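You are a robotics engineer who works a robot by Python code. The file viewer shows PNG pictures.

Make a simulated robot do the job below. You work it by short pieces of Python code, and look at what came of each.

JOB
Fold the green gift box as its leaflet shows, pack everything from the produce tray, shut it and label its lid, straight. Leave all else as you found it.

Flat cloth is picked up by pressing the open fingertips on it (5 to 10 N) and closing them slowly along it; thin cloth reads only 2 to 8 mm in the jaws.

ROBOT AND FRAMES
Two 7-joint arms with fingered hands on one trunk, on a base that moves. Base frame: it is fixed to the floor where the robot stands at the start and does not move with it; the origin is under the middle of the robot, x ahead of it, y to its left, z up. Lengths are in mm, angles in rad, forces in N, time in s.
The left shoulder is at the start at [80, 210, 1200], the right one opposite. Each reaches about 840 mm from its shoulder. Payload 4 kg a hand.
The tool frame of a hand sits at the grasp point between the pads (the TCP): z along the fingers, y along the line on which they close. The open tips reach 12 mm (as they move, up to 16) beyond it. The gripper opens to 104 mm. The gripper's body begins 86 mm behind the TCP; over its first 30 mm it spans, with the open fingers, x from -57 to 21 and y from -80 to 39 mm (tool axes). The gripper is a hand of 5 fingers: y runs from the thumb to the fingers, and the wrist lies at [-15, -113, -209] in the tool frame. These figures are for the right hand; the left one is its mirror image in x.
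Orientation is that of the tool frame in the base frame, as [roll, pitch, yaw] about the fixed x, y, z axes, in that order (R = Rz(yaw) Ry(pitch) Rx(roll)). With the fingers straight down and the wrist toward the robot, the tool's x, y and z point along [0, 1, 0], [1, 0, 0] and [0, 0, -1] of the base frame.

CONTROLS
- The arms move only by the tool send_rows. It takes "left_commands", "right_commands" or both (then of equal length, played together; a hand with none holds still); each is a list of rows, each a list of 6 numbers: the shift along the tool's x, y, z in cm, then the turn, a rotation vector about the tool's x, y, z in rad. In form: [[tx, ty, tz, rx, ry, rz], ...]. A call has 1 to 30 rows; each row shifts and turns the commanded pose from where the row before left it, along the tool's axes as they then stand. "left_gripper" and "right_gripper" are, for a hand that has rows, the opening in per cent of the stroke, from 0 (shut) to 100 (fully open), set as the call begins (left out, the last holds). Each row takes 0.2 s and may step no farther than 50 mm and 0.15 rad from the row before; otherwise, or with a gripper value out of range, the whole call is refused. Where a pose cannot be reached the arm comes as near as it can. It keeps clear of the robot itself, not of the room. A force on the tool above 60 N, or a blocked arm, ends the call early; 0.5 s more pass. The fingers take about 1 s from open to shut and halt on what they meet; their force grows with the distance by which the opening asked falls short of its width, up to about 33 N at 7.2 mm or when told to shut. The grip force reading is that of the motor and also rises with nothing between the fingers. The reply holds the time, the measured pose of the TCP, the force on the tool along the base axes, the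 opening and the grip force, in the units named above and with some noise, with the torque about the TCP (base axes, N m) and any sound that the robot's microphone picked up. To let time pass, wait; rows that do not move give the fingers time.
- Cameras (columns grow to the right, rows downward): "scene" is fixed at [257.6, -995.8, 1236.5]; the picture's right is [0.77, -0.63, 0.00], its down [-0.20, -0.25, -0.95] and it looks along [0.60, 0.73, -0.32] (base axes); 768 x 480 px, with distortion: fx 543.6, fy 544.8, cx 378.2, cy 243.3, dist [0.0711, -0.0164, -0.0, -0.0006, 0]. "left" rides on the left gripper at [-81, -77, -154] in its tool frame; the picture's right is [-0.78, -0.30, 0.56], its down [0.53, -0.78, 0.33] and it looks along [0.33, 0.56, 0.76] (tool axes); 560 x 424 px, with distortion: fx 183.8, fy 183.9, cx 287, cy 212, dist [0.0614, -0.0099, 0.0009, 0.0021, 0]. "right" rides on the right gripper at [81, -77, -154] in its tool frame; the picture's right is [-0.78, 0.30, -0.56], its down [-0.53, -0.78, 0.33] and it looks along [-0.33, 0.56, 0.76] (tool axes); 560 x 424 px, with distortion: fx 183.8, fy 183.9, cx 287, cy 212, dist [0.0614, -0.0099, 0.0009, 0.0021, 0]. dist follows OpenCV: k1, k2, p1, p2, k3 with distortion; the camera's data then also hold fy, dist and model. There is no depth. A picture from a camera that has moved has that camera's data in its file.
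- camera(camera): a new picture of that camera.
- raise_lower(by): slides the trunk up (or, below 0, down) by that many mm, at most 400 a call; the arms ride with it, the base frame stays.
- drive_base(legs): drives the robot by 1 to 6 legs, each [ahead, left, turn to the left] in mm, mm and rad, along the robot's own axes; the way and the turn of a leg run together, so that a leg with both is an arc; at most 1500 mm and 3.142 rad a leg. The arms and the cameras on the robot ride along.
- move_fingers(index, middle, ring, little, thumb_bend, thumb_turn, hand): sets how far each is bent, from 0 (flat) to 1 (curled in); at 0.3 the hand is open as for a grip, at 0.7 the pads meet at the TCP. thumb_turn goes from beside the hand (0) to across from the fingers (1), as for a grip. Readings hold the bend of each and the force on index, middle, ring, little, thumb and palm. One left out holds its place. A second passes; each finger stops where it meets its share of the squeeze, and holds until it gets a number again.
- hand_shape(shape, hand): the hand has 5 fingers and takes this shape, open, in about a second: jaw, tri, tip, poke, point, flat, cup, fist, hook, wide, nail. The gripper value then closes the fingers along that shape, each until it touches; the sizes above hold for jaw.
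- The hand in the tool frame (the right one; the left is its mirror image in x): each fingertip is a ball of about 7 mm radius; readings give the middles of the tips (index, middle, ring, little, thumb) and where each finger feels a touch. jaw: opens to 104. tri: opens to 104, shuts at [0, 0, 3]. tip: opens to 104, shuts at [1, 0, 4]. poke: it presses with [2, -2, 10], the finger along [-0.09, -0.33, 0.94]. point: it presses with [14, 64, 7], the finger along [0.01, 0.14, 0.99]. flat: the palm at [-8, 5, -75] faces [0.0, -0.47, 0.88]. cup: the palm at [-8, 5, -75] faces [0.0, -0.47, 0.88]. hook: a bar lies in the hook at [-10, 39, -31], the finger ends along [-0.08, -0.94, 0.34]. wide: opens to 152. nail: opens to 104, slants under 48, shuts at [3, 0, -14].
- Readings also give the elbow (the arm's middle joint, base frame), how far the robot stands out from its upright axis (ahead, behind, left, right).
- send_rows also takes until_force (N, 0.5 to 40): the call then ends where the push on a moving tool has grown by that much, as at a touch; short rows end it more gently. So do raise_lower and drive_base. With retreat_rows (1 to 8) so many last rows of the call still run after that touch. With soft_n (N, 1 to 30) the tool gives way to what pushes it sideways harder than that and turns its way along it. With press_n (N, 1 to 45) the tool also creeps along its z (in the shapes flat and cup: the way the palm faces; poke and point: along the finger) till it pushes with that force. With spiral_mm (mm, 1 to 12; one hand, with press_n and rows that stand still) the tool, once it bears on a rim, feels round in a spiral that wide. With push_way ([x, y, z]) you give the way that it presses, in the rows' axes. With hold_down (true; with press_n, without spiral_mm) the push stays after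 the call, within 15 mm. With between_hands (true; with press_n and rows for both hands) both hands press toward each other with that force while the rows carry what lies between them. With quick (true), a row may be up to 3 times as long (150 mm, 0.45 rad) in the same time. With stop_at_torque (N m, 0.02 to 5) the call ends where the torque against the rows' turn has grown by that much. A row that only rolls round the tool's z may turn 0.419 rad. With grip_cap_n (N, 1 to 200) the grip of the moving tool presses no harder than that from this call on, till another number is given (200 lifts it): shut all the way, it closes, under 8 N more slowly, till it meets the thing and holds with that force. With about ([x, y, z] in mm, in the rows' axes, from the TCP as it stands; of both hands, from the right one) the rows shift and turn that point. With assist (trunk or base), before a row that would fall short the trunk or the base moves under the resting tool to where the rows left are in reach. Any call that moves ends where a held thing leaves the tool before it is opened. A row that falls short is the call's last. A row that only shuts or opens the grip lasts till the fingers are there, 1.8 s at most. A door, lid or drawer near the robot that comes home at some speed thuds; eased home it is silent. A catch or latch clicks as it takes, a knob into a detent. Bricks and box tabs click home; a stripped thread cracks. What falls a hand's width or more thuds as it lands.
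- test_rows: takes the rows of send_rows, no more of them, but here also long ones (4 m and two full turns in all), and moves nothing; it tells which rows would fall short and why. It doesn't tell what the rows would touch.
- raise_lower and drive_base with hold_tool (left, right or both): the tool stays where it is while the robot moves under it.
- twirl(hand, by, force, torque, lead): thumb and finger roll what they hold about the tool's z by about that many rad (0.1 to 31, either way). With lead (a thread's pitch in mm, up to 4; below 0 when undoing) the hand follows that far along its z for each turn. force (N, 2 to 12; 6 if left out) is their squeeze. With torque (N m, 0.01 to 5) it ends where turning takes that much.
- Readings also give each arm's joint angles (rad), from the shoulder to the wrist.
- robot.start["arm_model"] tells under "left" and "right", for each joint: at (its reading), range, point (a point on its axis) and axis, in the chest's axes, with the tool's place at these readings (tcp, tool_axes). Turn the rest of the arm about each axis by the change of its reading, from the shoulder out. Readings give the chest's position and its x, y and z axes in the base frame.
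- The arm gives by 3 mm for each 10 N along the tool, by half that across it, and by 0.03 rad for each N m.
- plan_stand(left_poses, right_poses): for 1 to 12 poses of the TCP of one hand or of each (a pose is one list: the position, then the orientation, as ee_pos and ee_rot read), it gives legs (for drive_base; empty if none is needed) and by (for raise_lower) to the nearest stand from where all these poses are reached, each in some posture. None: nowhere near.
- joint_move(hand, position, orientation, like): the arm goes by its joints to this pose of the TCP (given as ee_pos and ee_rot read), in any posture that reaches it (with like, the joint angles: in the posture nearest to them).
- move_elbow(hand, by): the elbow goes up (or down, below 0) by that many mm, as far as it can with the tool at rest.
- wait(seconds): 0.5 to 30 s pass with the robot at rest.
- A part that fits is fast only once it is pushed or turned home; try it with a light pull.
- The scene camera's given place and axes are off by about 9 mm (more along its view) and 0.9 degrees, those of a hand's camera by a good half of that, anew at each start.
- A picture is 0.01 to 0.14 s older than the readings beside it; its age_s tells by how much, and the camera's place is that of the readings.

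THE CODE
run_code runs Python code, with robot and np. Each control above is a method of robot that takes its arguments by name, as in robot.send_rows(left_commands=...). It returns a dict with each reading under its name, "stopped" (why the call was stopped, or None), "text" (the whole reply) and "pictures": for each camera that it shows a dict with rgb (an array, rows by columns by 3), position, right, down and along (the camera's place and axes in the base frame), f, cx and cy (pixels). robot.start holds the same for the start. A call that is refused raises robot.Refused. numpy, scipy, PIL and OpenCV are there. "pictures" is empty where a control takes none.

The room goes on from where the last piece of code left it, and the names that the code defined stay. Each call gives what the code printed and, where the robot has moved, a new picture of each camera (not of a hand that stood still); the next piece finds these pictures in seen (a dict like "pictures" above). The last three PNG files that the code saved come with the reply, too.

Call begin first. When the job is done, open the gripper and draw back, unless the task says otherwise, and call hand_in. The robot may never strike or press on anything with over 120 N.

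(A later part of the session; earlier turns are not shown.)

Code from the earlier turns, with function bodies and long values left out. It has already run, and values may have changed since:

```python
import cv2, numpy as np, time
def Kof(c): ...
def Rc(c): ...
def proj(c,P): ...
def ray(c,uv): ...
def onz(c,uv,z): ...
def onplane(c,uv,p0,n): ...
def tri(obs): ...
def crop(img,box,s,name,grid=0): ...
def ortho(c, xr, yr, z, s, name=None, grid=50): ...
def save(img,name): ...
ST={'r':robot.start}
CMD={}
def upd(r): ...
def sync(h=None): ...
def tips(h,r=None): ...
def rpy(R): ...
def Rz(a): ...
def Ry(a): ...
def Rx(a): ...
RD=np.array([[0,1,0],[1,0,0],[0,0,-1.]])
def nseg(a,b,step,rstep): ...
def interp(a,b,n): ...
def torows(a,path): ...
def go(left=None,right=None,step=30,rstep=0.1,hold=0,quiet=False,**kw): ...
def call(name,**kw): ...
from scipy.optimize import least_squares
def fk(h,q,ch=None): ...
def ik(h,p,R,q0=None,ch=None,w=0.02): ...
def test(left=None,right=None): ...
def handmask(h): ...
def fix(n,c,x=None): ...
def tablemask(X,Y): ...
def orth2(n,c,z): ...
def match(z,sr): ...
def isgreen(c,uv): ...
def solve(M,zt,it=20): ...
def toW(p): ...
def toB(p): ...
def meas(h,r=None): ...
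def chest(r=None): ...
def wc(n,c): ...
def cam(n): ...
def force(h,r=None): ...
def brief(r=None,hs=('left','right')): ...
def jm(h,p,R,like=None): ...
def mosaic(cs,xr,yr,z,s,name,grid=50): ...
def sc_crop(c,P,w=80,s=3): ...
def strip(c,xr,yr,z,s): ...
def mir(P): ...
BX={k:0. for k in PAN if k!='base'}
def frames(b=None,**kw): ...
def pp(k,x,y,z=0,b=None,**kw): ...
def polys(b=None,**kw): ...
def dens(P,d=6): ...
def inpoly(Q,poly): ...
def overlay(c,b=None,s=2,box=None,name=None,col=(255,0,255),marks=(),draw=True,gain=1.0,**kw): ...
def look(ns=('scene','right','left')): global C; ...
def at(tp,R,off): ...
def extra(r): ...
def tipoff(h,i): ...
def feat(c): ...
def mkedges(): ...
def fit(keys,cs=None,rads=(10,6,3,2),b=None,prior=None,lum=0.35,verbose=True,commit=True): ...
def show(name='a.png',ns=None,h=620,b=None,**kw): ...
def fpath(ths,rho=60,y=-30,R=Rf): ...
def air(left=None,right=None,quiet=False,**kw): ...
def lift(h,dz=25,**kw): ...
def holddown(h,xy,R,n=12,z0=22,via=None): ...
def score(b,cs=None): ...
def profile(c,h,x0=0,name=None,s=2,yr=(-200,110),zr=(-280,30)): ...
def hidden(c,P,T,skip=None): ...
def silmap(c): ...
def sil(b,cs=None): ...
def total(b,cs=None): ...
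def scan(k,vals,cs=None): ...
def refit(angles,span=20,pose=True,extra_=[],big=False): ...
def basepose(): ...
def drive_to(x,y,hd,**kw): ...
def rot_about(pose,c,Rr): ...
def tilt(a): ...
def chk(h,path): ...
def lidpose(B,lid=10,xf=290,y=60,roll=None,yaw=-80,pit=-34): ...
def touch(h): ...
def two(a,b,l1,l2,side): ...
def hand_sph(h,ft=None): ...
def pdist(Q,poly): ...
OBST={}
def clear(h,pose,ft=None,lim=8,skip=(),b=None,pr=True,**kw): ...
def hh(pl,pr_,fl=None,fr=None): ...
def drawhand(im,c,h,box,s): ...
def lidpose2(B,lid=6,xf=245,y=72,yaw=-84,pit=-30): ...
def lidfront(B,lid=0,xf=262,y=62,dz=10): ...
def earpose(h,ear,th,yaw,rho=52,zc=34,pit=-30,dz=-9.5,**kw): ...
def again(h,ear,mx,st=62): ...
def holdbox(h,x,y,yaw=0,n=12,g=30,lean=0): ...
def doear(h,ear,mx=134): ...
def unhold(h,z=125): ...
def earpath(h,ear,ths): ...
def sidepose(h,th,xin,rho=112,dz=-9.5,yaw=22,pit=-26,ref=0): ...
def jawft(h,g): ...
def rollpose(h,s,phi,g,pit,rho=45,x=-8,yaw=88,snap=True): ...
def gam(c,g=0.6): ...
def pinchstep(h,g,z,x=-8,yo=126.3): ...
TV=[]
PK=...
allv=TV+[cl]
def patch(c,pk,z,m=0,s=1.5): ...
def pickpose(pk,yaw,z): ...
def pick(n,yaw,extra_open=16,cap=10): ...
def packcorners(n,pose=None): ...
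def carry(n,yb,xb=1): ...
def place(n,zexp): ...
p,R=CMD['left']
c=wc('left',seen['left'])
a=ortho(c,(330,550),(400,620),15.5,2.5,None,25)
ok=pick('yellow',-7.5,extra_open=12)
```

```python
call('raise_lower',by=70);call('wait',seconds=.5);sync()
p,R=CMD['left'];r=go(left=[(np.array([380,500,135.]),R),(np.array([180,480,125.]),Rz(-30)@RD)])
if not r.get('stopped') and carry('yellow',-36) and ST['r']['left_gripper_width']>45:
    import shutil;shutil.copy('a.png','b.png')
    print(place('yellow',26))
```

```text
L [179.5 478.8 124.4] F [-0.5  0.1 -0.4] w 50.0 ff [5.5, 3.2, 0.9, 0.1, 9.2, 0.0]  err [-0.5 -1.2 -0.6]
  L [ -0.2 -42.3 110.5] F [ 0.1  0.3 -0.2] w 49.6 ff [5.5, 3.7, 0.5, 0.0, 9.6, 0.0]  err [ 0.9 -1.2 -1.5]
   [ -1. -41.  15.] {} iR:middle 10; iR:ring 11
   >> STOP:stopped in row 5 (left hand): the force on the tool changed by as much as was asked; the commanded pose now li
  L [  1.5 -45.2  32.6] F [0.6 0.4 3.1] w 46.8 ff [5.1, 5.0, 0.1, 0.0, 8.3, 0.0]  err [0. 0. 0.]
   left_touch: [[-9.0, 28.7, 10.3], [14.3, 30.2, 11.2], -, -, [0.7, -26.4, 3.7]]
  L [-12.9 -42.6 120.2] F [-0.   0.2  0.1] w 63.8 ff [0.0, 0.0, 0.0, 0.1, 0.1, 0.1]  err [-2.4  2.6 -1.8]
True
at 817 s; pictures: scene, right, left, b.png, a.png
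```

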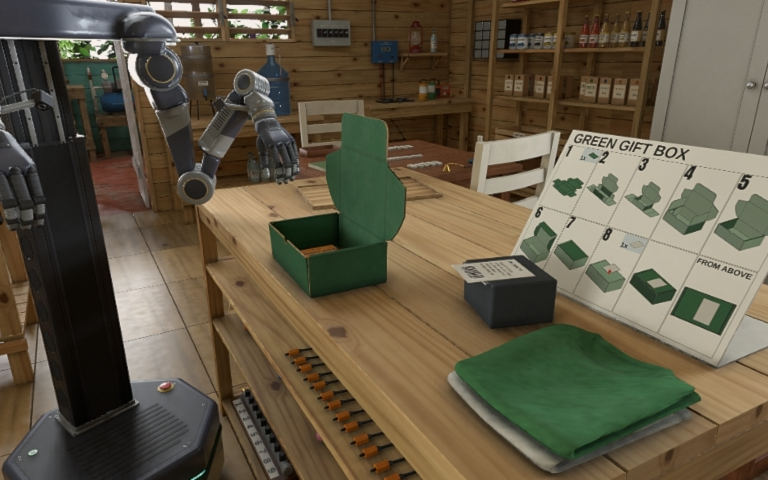

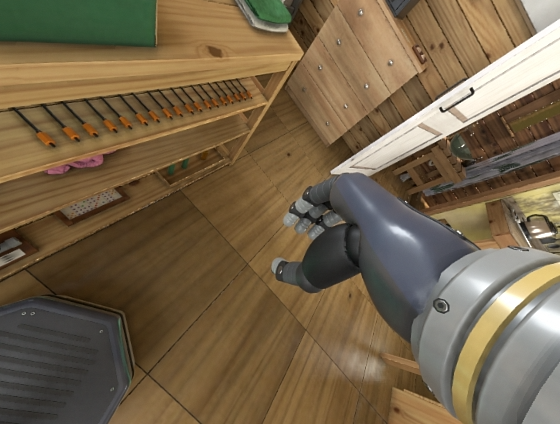

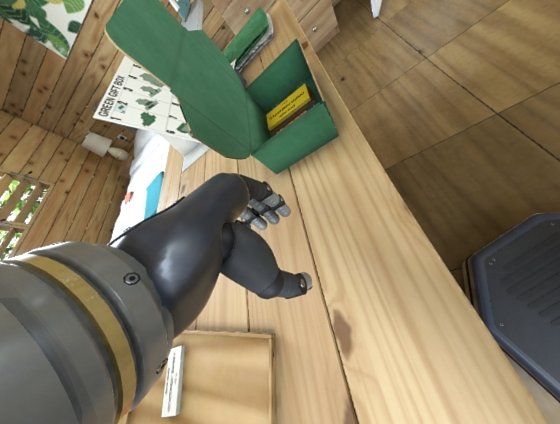

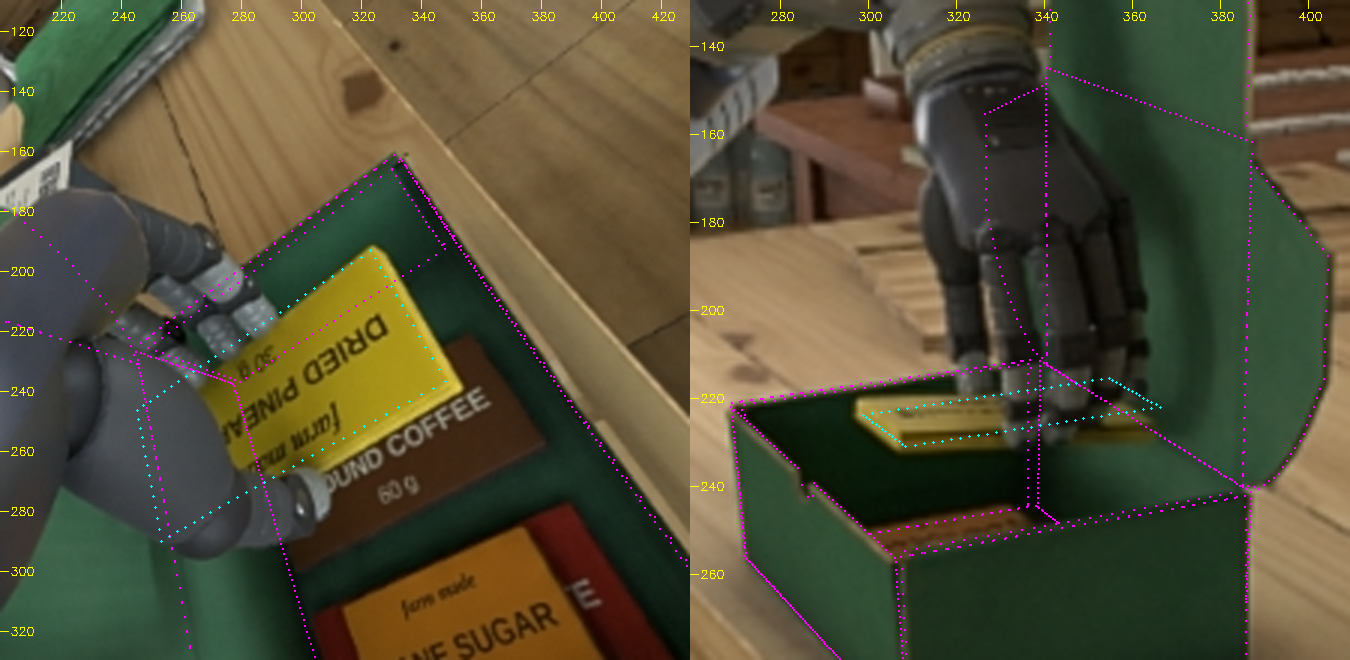

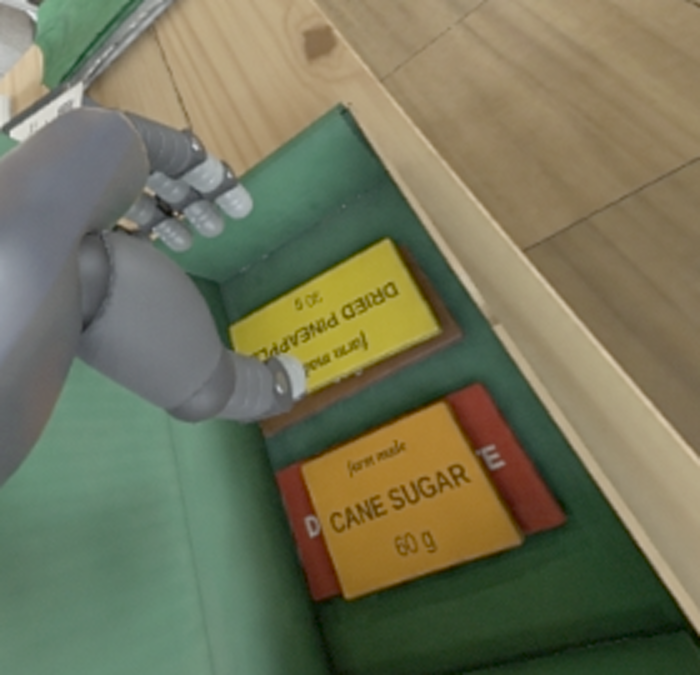

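```python
PK['white'].update(c=(381.5,463),W=45,z=15.5,a=93.7)
air(left=(np.array([200,480,125.]),Rz(-30)@RD),quiet=True)
ok=pick('white',3.7);print(ok)
if ok:
    tray_after=cam('left')
    p,R=CMD['left'];r=go(left=[(np.r_[p[:2],115],R),(np.array([180,480,125.]),Rz(-30)@RD)],quiet=True)
    if not r.get('stopped') and carry('white',-36) and ST['r']['left_gripper_width']>36:
        print(place('white',36))
    save(tray_after['rgb'],'b.png')
```

```text
L [381.9 460.9  31. ] F [-0.5  0.9  0.3] w 60.1 ff [0.0, 0.1, 0.0, 0.1, 0.0, 0.0]  err [ 0.2  0.9 -1.5]
 elbow [-19.19 518.85 155.1 ]
   >> STOP:stopped in row 8 (left hand): the force on the tool changed by as much as was asked; the commanded pose now li
  L [381.8 458.6  18.1] F [ 0.3 -0.3  0.7] w 60.1 ff [0.0, 0.0, 0.2, 0.1, 0.5, 0.1]  err [0. 0. 0.]
   left_touch: [-, -, -, -, [-3.6, -42.6, 9.9]]
  L [381.9 458.4  18.5] F [ 0.  -0.2  1.2] w 38.0 ff [5.9, 2.7, 2.0, 0.0, 10.8, 0.0]  err [ 0.1 -0.2  0.4]
   left_touch: [[-5.8, 19.2, 3.6], [10.0, 20.4, 3.8], [28.2, 19.0, 3.5], -, [-1.0, -25.0, 4.4]]
  L [382.5 458.7  88.7] F [-0.  -0.1 -0.4] w 36.8 ff [6.3, 3.2, 0.9, 0.1, 10.1, 0.0]  err [0.7 0.1 0.6]
   left_touch: [[-5.4, 21.8, 4.0], [10.4, 21.3, 5.3], [28.9, 20.2, 6.9], -, [-0.5, -24.3, 3.4]]
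False
at 832 s; pictures: scene, left
```

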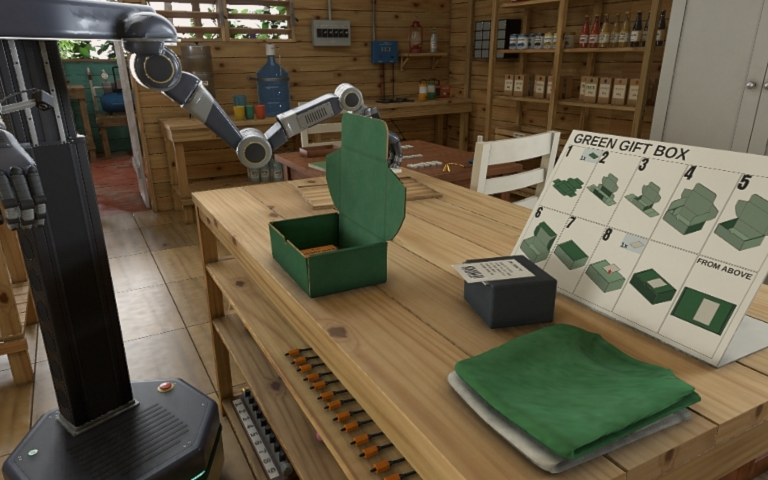

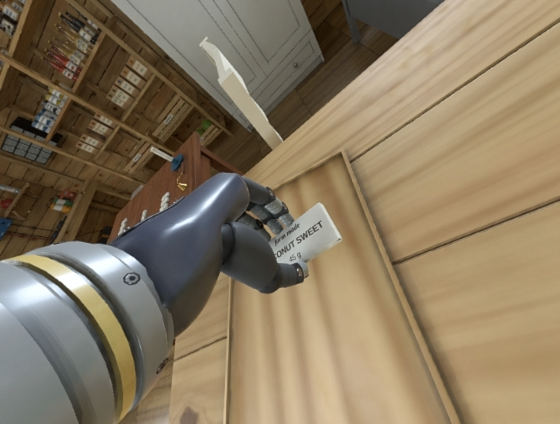

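```python
PK['white']['W']=43
p,R=CMD['left'];r=go(left=[(np.r_[p[:2],115],R),(np.array([180,480,125.]),Rz(-30)@RD)],step=20)
if not r.get('stopped') and carry('white',-36) and ST['r']['left_gripper_width']>32:
    shutil.copy('a.png','b.png');print(place('white',36))
```

```text
L [180.4 479.2 127.7] F [-0.3 -0.2 -0.9] w 37.5 ff [5.5, 3.7, 0.7, 0.0, 9.7, 0.1]  err [ 0.4 -0.8  2.7]
   >> STOP:stopped in row 23 (left hand): the held thing left the tool; the commanded pose is now the measured one
at 840 s; pictures: scene, left
```

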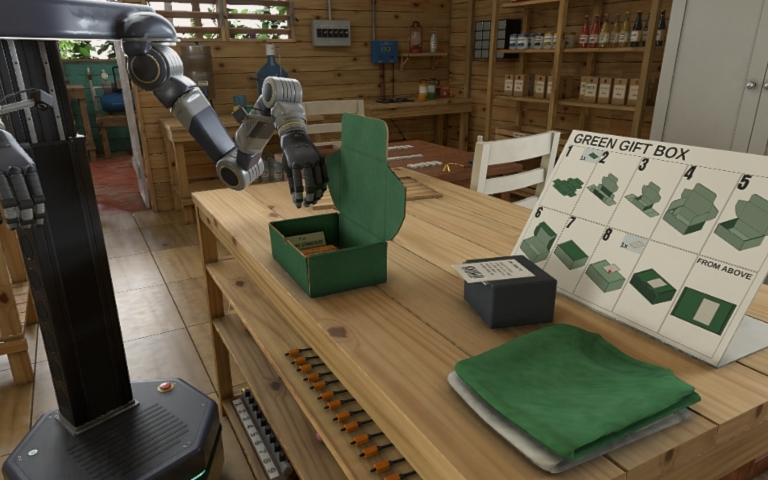

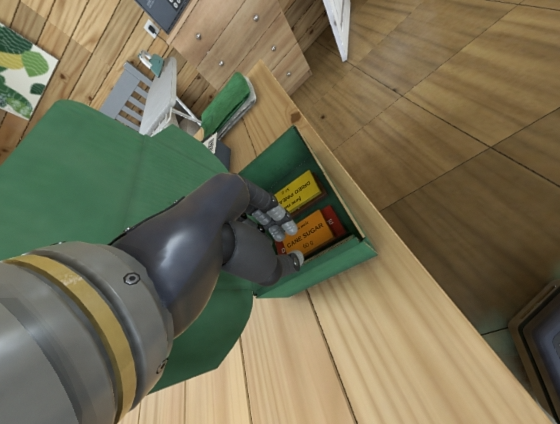

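```python
print(ST['r']['text'][-420:]);brief(hs=('left',))
p,R=CMD['left']
air(left=(np.array([-25,-50,125.]),Rz(-90)@RD),left_gripper=40,grip_cap_n=200,quiet=True);v1=cam('left')
air(left=(np.array([-25,-90,120.]),Rz(-70)@RD),quiet=True);v2=cam('left')
look(('scene','left'));refit(['B','lid'],span=3)
save(np.hstack([crop(gam(v1),(230,200,480,424),2.8,None,20),crop(gam(v2),(180,200,430,424),2.8,None,20),crop(gam(C['scene']),(265,205,345,295),7,None,20)[:627]]),'a.png')
```

```text
ts allow a turn about the tool's z of: [2.793, -1.396]
trunk travel left (down, up): [-576.0, 264.0]
robot x, y, heading: [484.0, 469.4, -1.383]
stands out: [600.0, 270.0, 387.0, 424.0]
chest position: [481.4, 467.5, 1200.5]
chest axes: [[0.1885, -0.9821, -0.0013], [0.9821, 0.1885, -0.0002], [0.0005, -0.0013, 1.0]]
stopped in row 23 (left hand): the held thing left the tool; the commanded pose is now the measured one
  L [-20.5  90.2 125.1] F [-0.3  0.   0.2] w 19.3 ff [0.1, 0.0, 0.1, 0.0, 0.0, 0.0]  err [0. 0. 0.]
fit x=-1.1(0.2) y=-5.7(0.3) yaw=0.1(0.1) B=89.4(0.8) lid=-2.7(1.2) inl 522 / 664
at 846 s; pictures: scene, left, a.png
```

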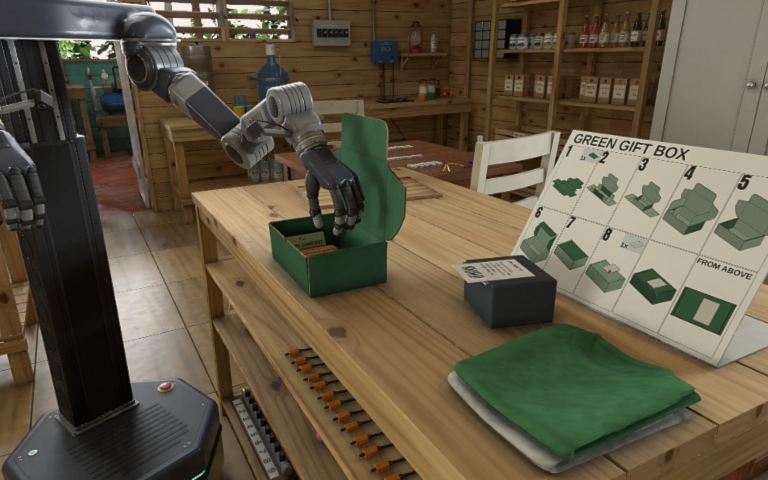

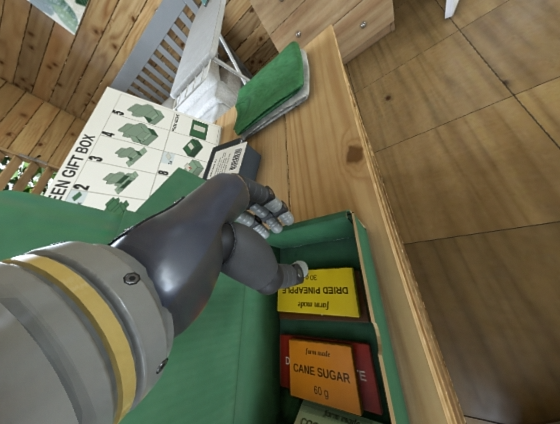

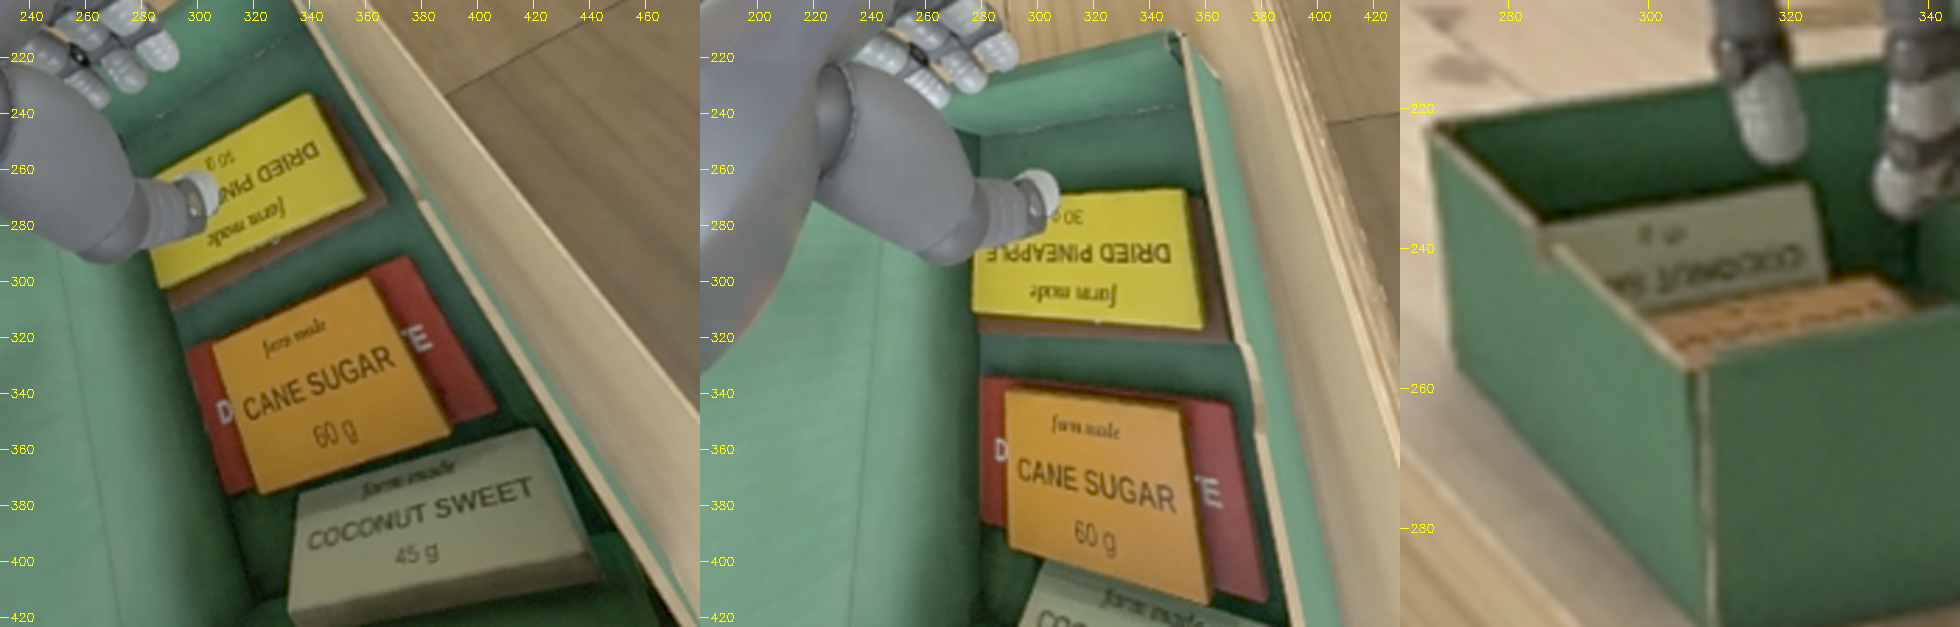

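```python
print(tri([(v1,(332.5,417.5)),(C['scene'],(322.8,230.7))]))
uvs=np.array([(421,352.3),(337,375.2),(332.5,417.5),(444,396)])
def wcorn(x):
    R=Rz(x[3])@Rx(x[4]);return np.array([[-49.7,-22.5,0],[49.7,-22.5,0],[49.7,22.5,0],[-49.7,22.5,0]])@R.T+x[:3]
s=least_squares(lambda x:np.r_[(proj(v1,wcorn(x))-uvs).ravel(),(proj(C['scene'],wcorn(x)[2])[0]-(322.8,230.7))*2],[-12,85,25,0,45]);print(s.x,s.fun);print(wcorn(s.x)-[BX['x'],BX['y'],0])
WP=s.x
air(left=(np.array([-30,60,125.]),Rz(-90)@RD),quiet=True)
call('hand_shape',shape='tip',hand='right');print(ST['r']['right_fingertips'])
for b,tb in((0.25,0.25),(0.22,0.2)):
    r=call('move_fingers',index=b,thumb_bend=tb,hand='right');print(b,tb,r['right_bend'],r['right_fingertips'])
for b,tb in((0.3,0.3),(0.4,0.4),(.45,.5)):
    r=call('move_fingers',index=b,thumb_bend=tb,hand='right');print(b,tb,r['right_bend'],r['right_fingertips'])
```

```text
(array([33.68, 95.7 , 45.8 ]), [0.0, 0.0])
[-17.71  84.99  26.93  -0.26  61.44] [ 1.05 -0.46  0.58 -0.64  1.04 -0.14 -2.57  1.17 -1.34 -0.52]
[[-66.37  80.15   7.17]
 [ 33.03  79.7    7.17]
 [ 33.13 101.21  46.69]
 [-66.27 101.66  46.69]]
[[0.0, 54.0, 4.3], [-9.0, -4.7, -44.3], [-24.7, -7.7, -53.2], [-36.2, -9.1, -58.1], [0.1, -59.0, 1.7]]
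0.25 0.25 [0.26, 0.93, 0.95, 0.95, 0.27, 0.97] [[7.0, 64.1, 1.0], [-9.4, -3.5, -47.4], [-25.7, -6.6, -54.3], [-36.1, -9.0, -58.9], [-0.8, -63.2, 0.0]]
0.22 0.2 [0.23, 0.93, 0.95, 0.95, 0.11, 0.97] [[7.1, 68.9, -1.2], [-9.4, -3.5, -47.4], [-25.7, -6.6, -54.3], [-36.1, -9.0, -58.9], [-1.1, -66.7, -2.4]]
0.3 0.3 [0.3, 0.93, 0.95, 0.95, 0.2, 0.97] [[6.2, 59.5, 3.2], [-9.4, -3.5, -47.4], [-25.7, -6.6, -54.3], [-36.1, -9.0, -58.9], [0.8, -59.5, 1.8]]
0.4 0.4 [0.3, 0.93, 0.95, 0.95, 0.4, 0.97] [[6.2, 59.5, 3.2], [-9.4, -3.5, -47.4], [-25.7, -6.6, -54.3], [-36.1, -9.0, -58.9], [2.2, -47.9, 3.8]]
0.45 0.5 [0.42, 0.93, 0.95, 0.95, 0.46, 0.99] [[6.2, 42.3, 5.2], [-9.4, -3.5, -47.4], [-25.7, -6.6, -54.3], [-36.1, -9.0, -58.9], [4.0, -34.2, 2.9]]
at 853 s; pictures: scene, right, left
```

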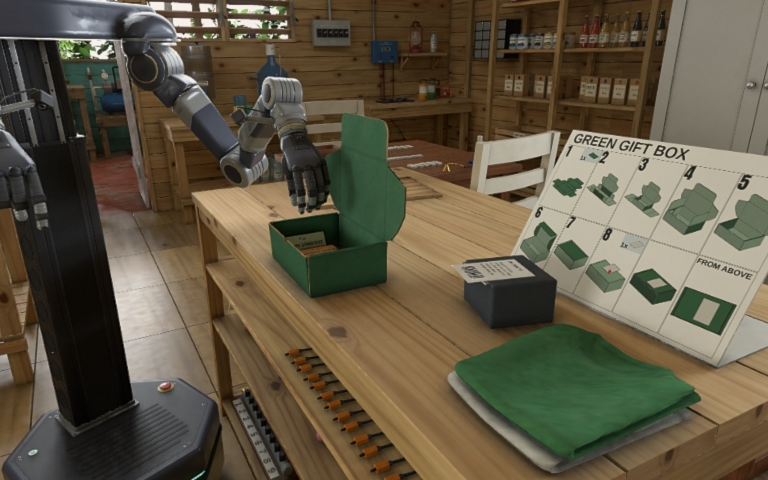

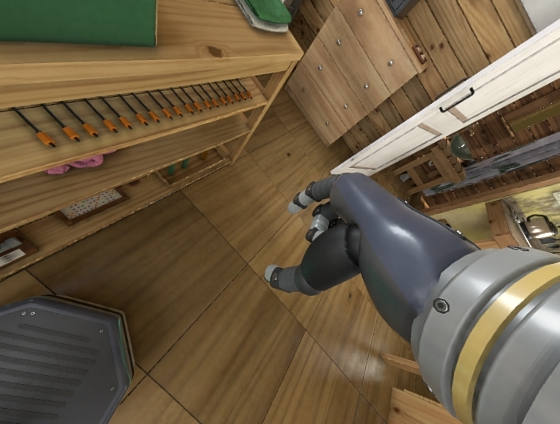

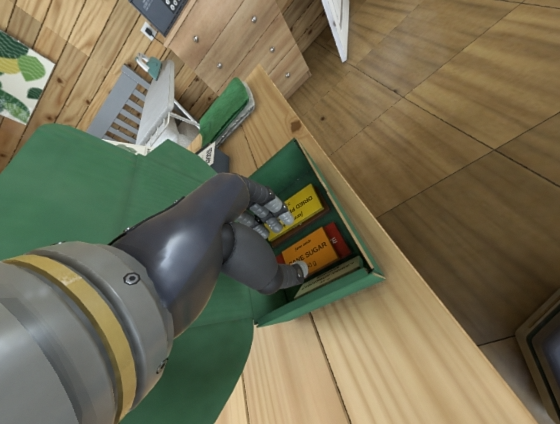

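```python
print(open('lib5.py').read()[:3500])
print(BX);print(OBST);print(WP)
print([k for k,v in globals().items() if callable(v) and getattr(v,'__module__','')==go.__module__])
look();
save(crop(gam(C['left']),(0,0,560,424),2,None,20),'a.png')
show('b.png',ns=['scene'])
```

```text
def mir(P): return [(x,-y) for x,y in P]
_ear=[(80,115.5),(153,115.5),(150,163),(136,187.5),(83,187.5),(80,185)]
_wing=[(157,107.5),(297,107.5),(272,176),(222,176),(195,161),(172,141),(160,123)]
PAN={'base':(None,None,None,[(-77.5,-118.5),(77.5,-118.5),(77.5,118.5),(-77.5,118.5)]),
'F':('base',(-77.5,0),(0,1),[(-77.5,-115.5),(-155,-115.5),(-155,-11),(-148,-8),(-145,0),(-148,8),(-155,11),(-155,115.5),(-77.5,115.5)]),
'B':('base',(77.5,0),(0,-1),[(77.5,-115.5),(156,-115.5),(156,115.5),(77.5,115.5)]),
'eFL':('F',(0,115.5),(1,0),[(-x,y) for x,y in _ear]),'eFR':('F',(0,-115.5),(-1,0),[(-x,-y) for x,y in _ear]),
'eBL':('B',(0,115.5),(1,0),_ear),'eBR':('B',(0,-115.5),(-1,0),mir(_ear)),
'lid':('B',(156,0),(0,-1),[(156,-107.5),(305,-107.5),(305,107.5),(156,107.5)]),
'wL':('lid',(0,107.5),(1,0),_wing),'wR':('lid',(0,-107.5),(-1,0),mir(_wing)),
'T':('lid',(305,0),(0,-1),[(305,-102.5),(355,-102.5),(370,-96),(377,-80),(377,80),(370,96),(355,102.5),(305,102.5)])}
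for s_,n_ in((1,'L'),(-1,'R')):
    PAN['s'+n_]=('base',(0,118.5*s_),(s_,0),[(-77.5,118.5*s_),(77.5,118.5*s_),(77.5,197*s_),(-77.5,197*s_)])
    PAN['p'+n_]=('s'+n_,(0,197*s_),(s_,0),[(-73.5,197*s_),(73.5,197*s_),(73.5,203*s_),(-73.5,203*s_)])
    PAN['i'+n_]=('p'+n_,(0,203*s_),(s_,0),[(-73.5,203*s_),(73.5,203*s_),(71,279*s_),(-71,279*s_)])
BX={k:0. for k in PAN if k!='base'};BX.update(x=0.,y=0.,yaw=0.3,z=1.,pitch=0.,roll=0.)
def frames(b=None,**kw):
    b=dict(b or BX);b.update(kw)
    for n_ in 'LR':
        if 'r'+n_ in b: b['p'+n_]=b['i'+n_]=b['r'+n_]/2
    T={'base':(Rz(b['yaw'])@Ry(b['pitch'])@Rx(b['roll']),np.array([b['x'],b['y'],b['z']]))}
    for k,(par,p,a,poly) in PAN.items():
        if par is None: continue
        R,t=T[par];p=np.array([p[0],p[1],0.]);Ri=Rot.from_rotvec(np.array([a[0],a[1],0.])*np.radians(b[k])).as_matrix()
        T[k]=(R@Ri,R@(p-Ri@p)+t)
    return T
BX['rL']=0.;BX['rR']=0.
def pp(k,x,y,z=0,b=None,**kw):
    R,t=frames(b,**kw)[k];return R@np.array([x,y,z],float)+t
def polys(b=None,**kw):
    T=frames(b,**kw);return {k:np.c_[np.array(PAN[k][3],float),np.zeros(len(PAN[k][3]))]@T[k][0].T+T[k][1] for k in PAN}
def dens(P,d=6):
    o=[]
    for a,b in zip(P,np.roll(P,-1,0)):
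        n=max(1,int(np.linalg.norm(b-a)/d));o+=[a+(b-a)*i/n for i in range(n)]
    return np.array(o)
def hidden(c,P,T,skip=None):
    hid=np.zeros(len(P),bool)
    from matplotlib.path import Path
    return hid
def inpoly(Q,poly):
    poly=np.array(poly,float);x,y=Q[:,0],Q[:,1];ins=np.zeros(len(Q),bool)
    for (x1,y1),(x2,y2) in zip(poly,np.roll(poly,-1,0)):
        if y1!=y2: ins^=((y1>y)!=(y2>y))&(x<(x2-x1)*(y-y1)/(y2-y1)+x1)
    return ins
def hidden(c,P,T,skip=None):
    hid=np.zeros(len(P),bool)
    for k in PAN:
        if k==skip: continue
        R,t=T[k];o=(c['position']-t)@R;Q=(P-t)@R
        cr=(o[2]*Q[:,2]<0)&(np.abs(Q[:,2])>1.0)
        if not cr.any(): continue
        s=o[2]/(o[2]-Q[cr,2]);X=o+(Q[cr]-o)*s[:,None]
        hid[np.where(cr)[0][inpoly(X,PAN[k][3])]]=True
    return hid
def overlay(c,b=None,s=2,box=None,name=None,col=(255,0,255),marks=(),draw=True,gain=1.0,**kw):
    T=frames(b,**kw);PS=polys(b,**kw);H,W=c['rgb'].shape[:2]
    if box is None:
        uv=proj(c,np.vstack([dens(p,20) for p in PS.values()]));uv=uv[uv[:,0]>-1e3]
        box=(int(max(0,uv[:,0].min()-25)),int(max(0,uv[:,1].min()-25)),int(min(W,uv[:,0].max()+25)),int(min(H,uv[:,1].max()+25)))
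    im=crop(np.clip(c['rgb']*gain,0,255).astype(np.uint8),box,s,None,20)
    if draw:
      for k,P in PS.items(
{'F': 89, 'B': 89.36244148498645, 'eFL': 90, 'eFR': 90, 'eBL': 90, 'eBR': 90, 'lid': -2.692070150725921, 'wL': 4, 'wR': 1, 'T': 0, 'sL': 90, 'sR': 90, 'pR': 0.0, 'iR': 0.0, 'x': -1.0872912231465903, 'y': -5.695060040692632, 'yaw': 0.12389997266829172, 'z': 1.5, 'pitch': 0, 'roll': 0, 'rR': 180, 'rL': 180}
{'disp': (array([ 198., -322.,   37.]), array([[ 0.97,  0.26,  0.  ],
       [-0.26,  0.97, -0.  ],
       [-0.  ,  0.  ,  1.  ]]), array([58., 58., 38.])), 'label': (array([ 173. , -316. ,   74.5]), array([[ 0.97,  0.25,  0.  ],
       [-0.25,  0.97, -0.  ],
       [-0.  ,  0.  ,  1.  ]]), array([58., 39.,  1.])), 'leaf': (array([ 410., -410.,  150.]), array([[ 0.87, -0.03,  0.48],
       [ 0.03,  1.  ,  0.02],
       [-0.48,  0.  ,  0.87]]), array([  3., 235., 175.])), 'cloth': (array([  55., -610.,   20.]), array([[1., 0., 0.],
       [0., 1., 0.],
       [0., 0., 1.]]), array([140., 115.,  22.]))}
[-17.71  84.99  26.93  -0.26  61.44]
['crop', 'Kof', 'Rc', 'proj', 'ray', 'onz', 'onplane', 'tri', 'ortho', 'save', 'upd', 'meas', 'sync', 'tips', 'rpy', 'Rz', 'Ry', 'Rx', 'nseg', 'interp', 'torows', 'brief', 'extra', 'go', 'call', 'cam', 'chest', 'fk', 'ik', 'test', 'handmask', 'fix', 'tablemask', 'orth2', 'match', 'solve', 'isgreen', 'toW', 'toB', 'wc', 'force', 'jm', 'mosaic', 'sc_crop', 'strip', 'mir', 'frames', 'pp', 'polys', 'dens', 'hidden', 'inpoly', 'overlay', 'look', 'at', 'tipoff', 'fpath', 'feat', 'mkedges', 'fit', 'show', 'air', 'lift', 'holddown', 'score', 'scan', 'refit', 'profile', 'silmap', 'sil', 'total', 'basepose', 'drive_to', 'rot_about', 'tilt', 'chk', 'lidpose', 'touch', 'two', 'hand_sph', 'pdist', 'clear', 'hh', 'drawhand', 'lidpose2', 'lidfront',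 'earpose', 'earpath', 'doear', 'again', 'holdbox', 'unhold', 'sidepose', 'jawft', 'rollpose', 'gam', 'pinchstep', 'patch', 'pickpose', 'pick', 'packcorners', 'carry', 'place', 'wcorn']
at 853 s; pictures: a.png, b.png
```

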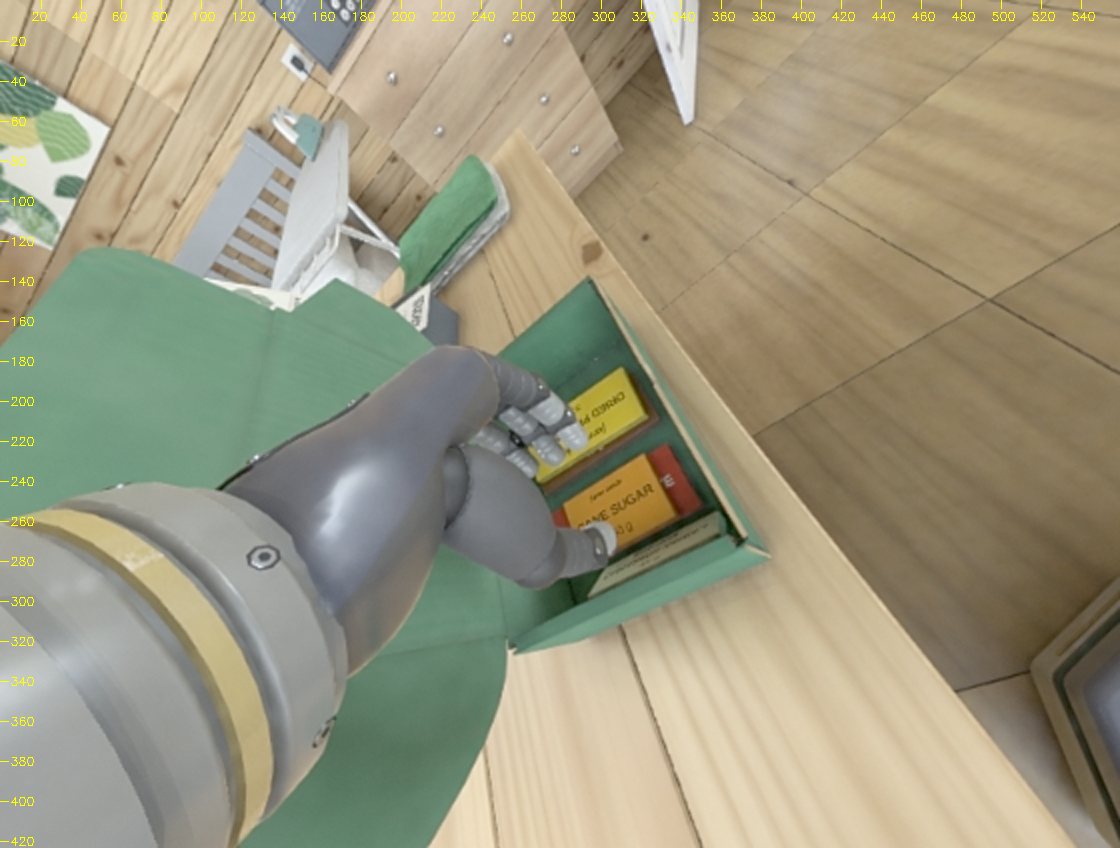

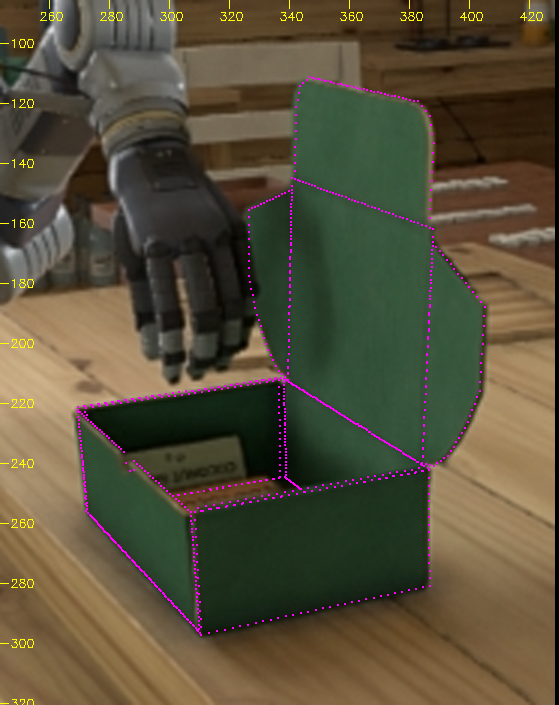

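```python
BX['lid']=0
RB=lambda: frames()['base'][0]
def tobox(P): R,t=frames()['base'];return (np.array(P)-t*[1,1,0])@R
def frombox(P): R,t=frames()['base'];return np.array(P,float)@R.T+t*[1,1,0]
print(tobox(wcorn(WP)))
Rw=Rx(8)@Rz(BX['yaw']-90)@RD
print(Rw)
ft=jawft('left',90)
for z in (90,70,55):
    P=at(frombox([-17,101.5,z]),Rw,ft[4]);clear('left',P,ft,lim=10,skip=('base','table'));print(tobox(P[0]+ft@Rw.T))
test(left=[at(frombox([-17,101.5,z]),Rw,ft[4]) for z in (120,55)]+[at(frombox([-17,65,55]),Rw,ft[4])])
Rp=Rx(20)@Rz(BX['yaw']-90)@RD
for g in (10,18,25):
    P=(frombox([-19,70,40]),Rp);clear('left',P,jawft('left',g),lim=10,skip=('base','table'));print(tobox(P[0]+jawft('left',g)@Rp.T))
test(left=[P]);chk('left',[P])
```

```text
[[-66.2   80.29   7.17]
 [ 33.2   79.63   7.17]
 [ 33.34 101.14  46.69]
 [-66.05 101.81  46.69]]
[[ 1.    0.    0.  ]
 [ 0.   -0.99  0.14]
 [ 0.   -0.14 -0.99]]
   [-18.  42.  85.] {} sL:thumb_tip 10; pL:thumb_tip 5; iL:thumb_tip 5
[[-23.3   -5.01  74.02]
 [ -6.3   -5.44  73.46]
 [ 10.2   -5.97  77.23]
 [ 25.3   -9.45  94.8 ]
 [-17.   101.5   90.  ]]
   [-18.  42.  65.] {} eFL:thumb_tip 4; eFL:thumb 9; sL:thumb_tip 7; sL:thumb 7; pL:thumb 1; pL:thumb_tip 5; iL:thumb_tip 1; iL:thumb 1
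[[-23.3   -5.01  54.02]
 [ -6.3   -5.44  53.46]
 [ 10.2   -5.97  57.23]
 [ 25.3   -9.45  74.8 ]
 [-17.   101.5   70.  ]]
   [-18.  42.  50.] {} eFL:thumb_tip 4; eFL:thumb 4; sL:thumb_tip 7; sL:thumb 7; pL:thumb 3; iL:thumb_tip 1; iL:thumb 1
[[-23.3   -5.01  39.02]
 [ -6.3   -5.44  38.46]
 [ 10.2   -5.97  42.23]
 [ 25.3   -9.45  59.8 ]
 [-17.   101.5   55.  ]]
TEST every row is in reach
left fingertips at the last pose, as now bent (base frame): [[785.0, -126.0, 862.0], [801.0, -128.0, 862.0], [818.0, -133.0, 865.0], [831.0, -140.0, 878.0], [802.0, -72.0, 871.0]]
   [-20.  64.  40.] {} 
[[-25.    59.69  32.52]
 [ -8.    59.39  31.89]
 [  8.5   58.08  35.47]
 [ 23.59  52.83  46.98]
 [-18.7   83.12  42.11]]
   [-20.  64.  40.] {} 
[[-25.    55.82  31.11]
 [ -7.99  55.51  30.48]
 [  8.5   54.21  34.06]
 [ 23.59  48.96  45.57]
 [-18.7   86.99  43.52]]
   [-20.  64.  40.] {} pL:thumb 8; iL:thumb 7
[[-24.99  52.43  29.87]
 [ -7.99  52.13  29.25]
 [  8.5   50.82  32.83]
 [ 23.59  45.57  44.34]
 [-18.7   90.38  44.76]]
TEST every row is in reach
left fingertips at the last pose, as now bent (base frame): [[796.0, -66.0, 847.0], [813.0, -68.0, 847.0], [829.0, -74.0, 850.0], [841.0, -83.0, 861.0], [813.0, -15.0, 867.0]]
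tcp [-20.  64.  40.] cam [-101.   84.  211.] wrist [ -5.  99. 275.] elbow [-51. 377. 170.] q [ 0.5  0.8 -0.7  1.2  0.6 -1.6 -0.2]
at 853 s; pictures: scene
```

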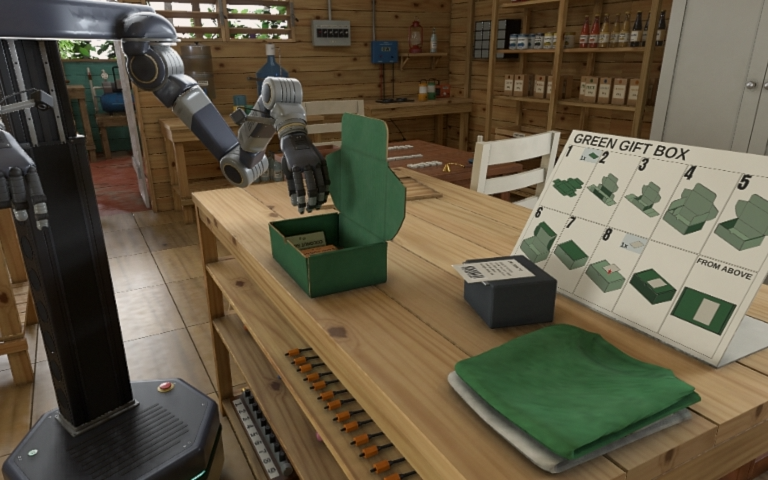

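```python
TW=lambda y,z,R=Rw: at(frombox([-17,y,z]),R,tipoff('left',4))
go(left=CMD['left'],hold=5,left_gripper=90,grip_cap_n=200,quiet=True)
air(left=[TW(98,125),TW(98,85),TW(101,66)],step=15,hold=3)
print(tobox(tips('left')))
go(left=TW(101.8,51),step=1.5,until_force=1.8);touch('left')
print(tobox(tips('left')))
look(('scene','left'))
save(np.hstack([crop(gam(C['left']),(220,130,420,330),3.5,None,20),crop(gam(C['scene']),(260,170,400,310),5,None,20)]),'a.png')
```

```text
!! off/contact left [1.14 0.92 1.5 ]
  L [-17.1  41.2  62.6] F [ 0.4 -1.1 -0. ] w 91.8 ff [0.0, 0.1, 0.1, 0.0, 0.9, 0.1]  err [1.1 0.9 1.5]
[[-22.68  -5.95  51.15]
 [ -5.88  -5.47  51.07]
 [ 10.63  -6.17  55.88]
 [ 26.87  -7.08  71.66]
 [-16.55 101.57  66.33]]
   >> STOP:stopped in row 10 (left hand): the force on the tool changed by as much as was asked; the commanded pose now l
  L [-14.1  42.3  49.4] F [-0.4 -1.1  0.6] w 92.0 ff [0.0, 0.0, 0.0, 0.0, 2.1, 0.0]  err [0. 0. 0.]
   left_touch: [-, -, -, -, [-2.5, -57.0, 9.8]]
[[-19.64  -4.88  37.85]
 [ -2.84  -4.4   37.77]
 [ 13.68  -5.11  42.57]
 [ 29.92  -6.05  58.35]
 [-13.5  102.61  53.24]]
at 860 s; pictures: scene, right, left, a.png
```

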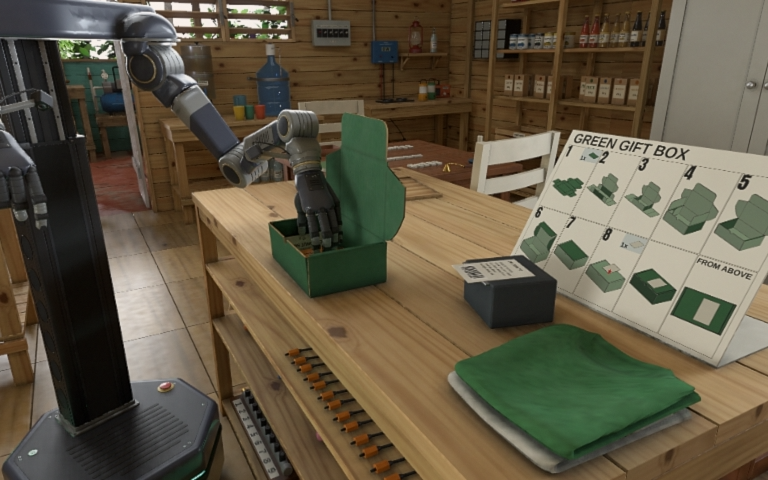

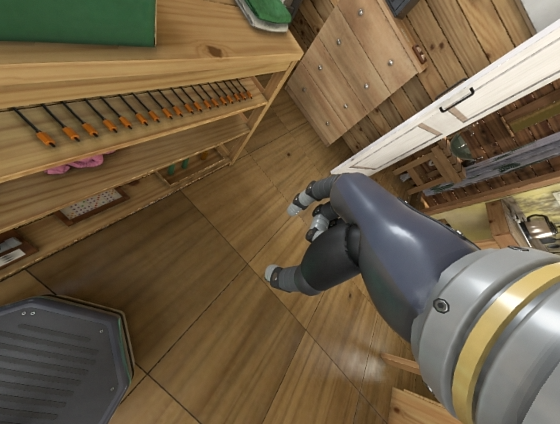

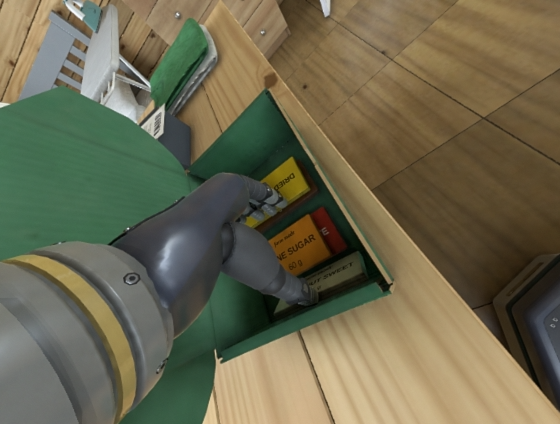

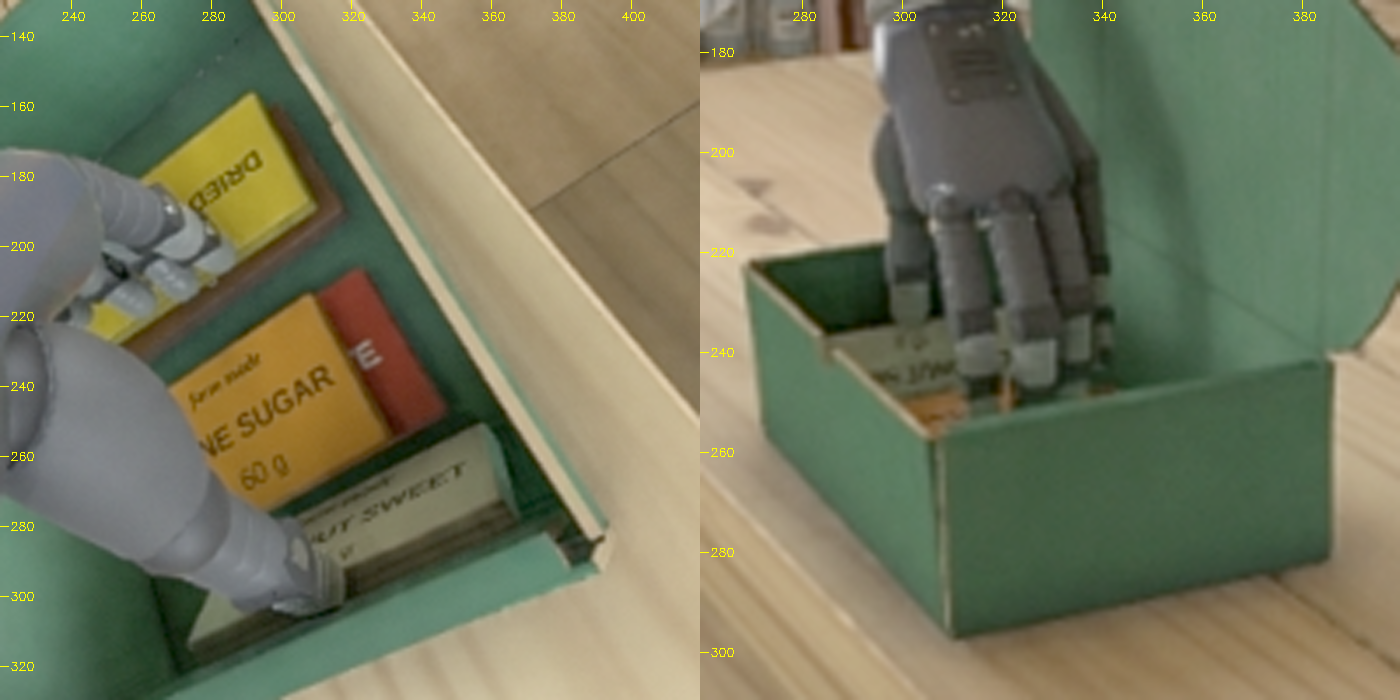

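```python
p,R=CMD['left']
go(left=(p+[0,-10,0.3],R),step=2,hold=2);touch('left');print(tobox(tips('left'))[4])
go(left=(p+[0,-22,0],R),step=2,hold=2);touch('left');print(tobox(tips('left'))[4])
def pics(b1=(220,130,420,330),b2=(260,170,400,310),h='left'):
    look(('scene',h))
    save(np.hstack([crop(gam(C[h]),b1,700/(b1[3]-b1[1]),None,20),crop(gam(C['scene']),b2,700/(b2[3]-b2[1]),None,20)]),'a.png')
pics()
```

```text
L [-14.7  31.6  50.6] F [ 0.1  0.1 -0.1] w 92.6 ff [0.0, 0.1, 0.0, 0.0, 0.1, 0.0]  err [-0.6 -0.7  0.9]
[-14.52  92.25  55.18]
  L [-16.3  20.8  50. ] F [-0.3 -0.2 -0. ] w 92.6 ff [0.1, 0.1, 0.0, 0.1, 0.0, 0.0]  err [-2.2  0.5  0.6]
[-16.12  81.39  54.58]
at 864 s; pictures: scene, left, a.png
```

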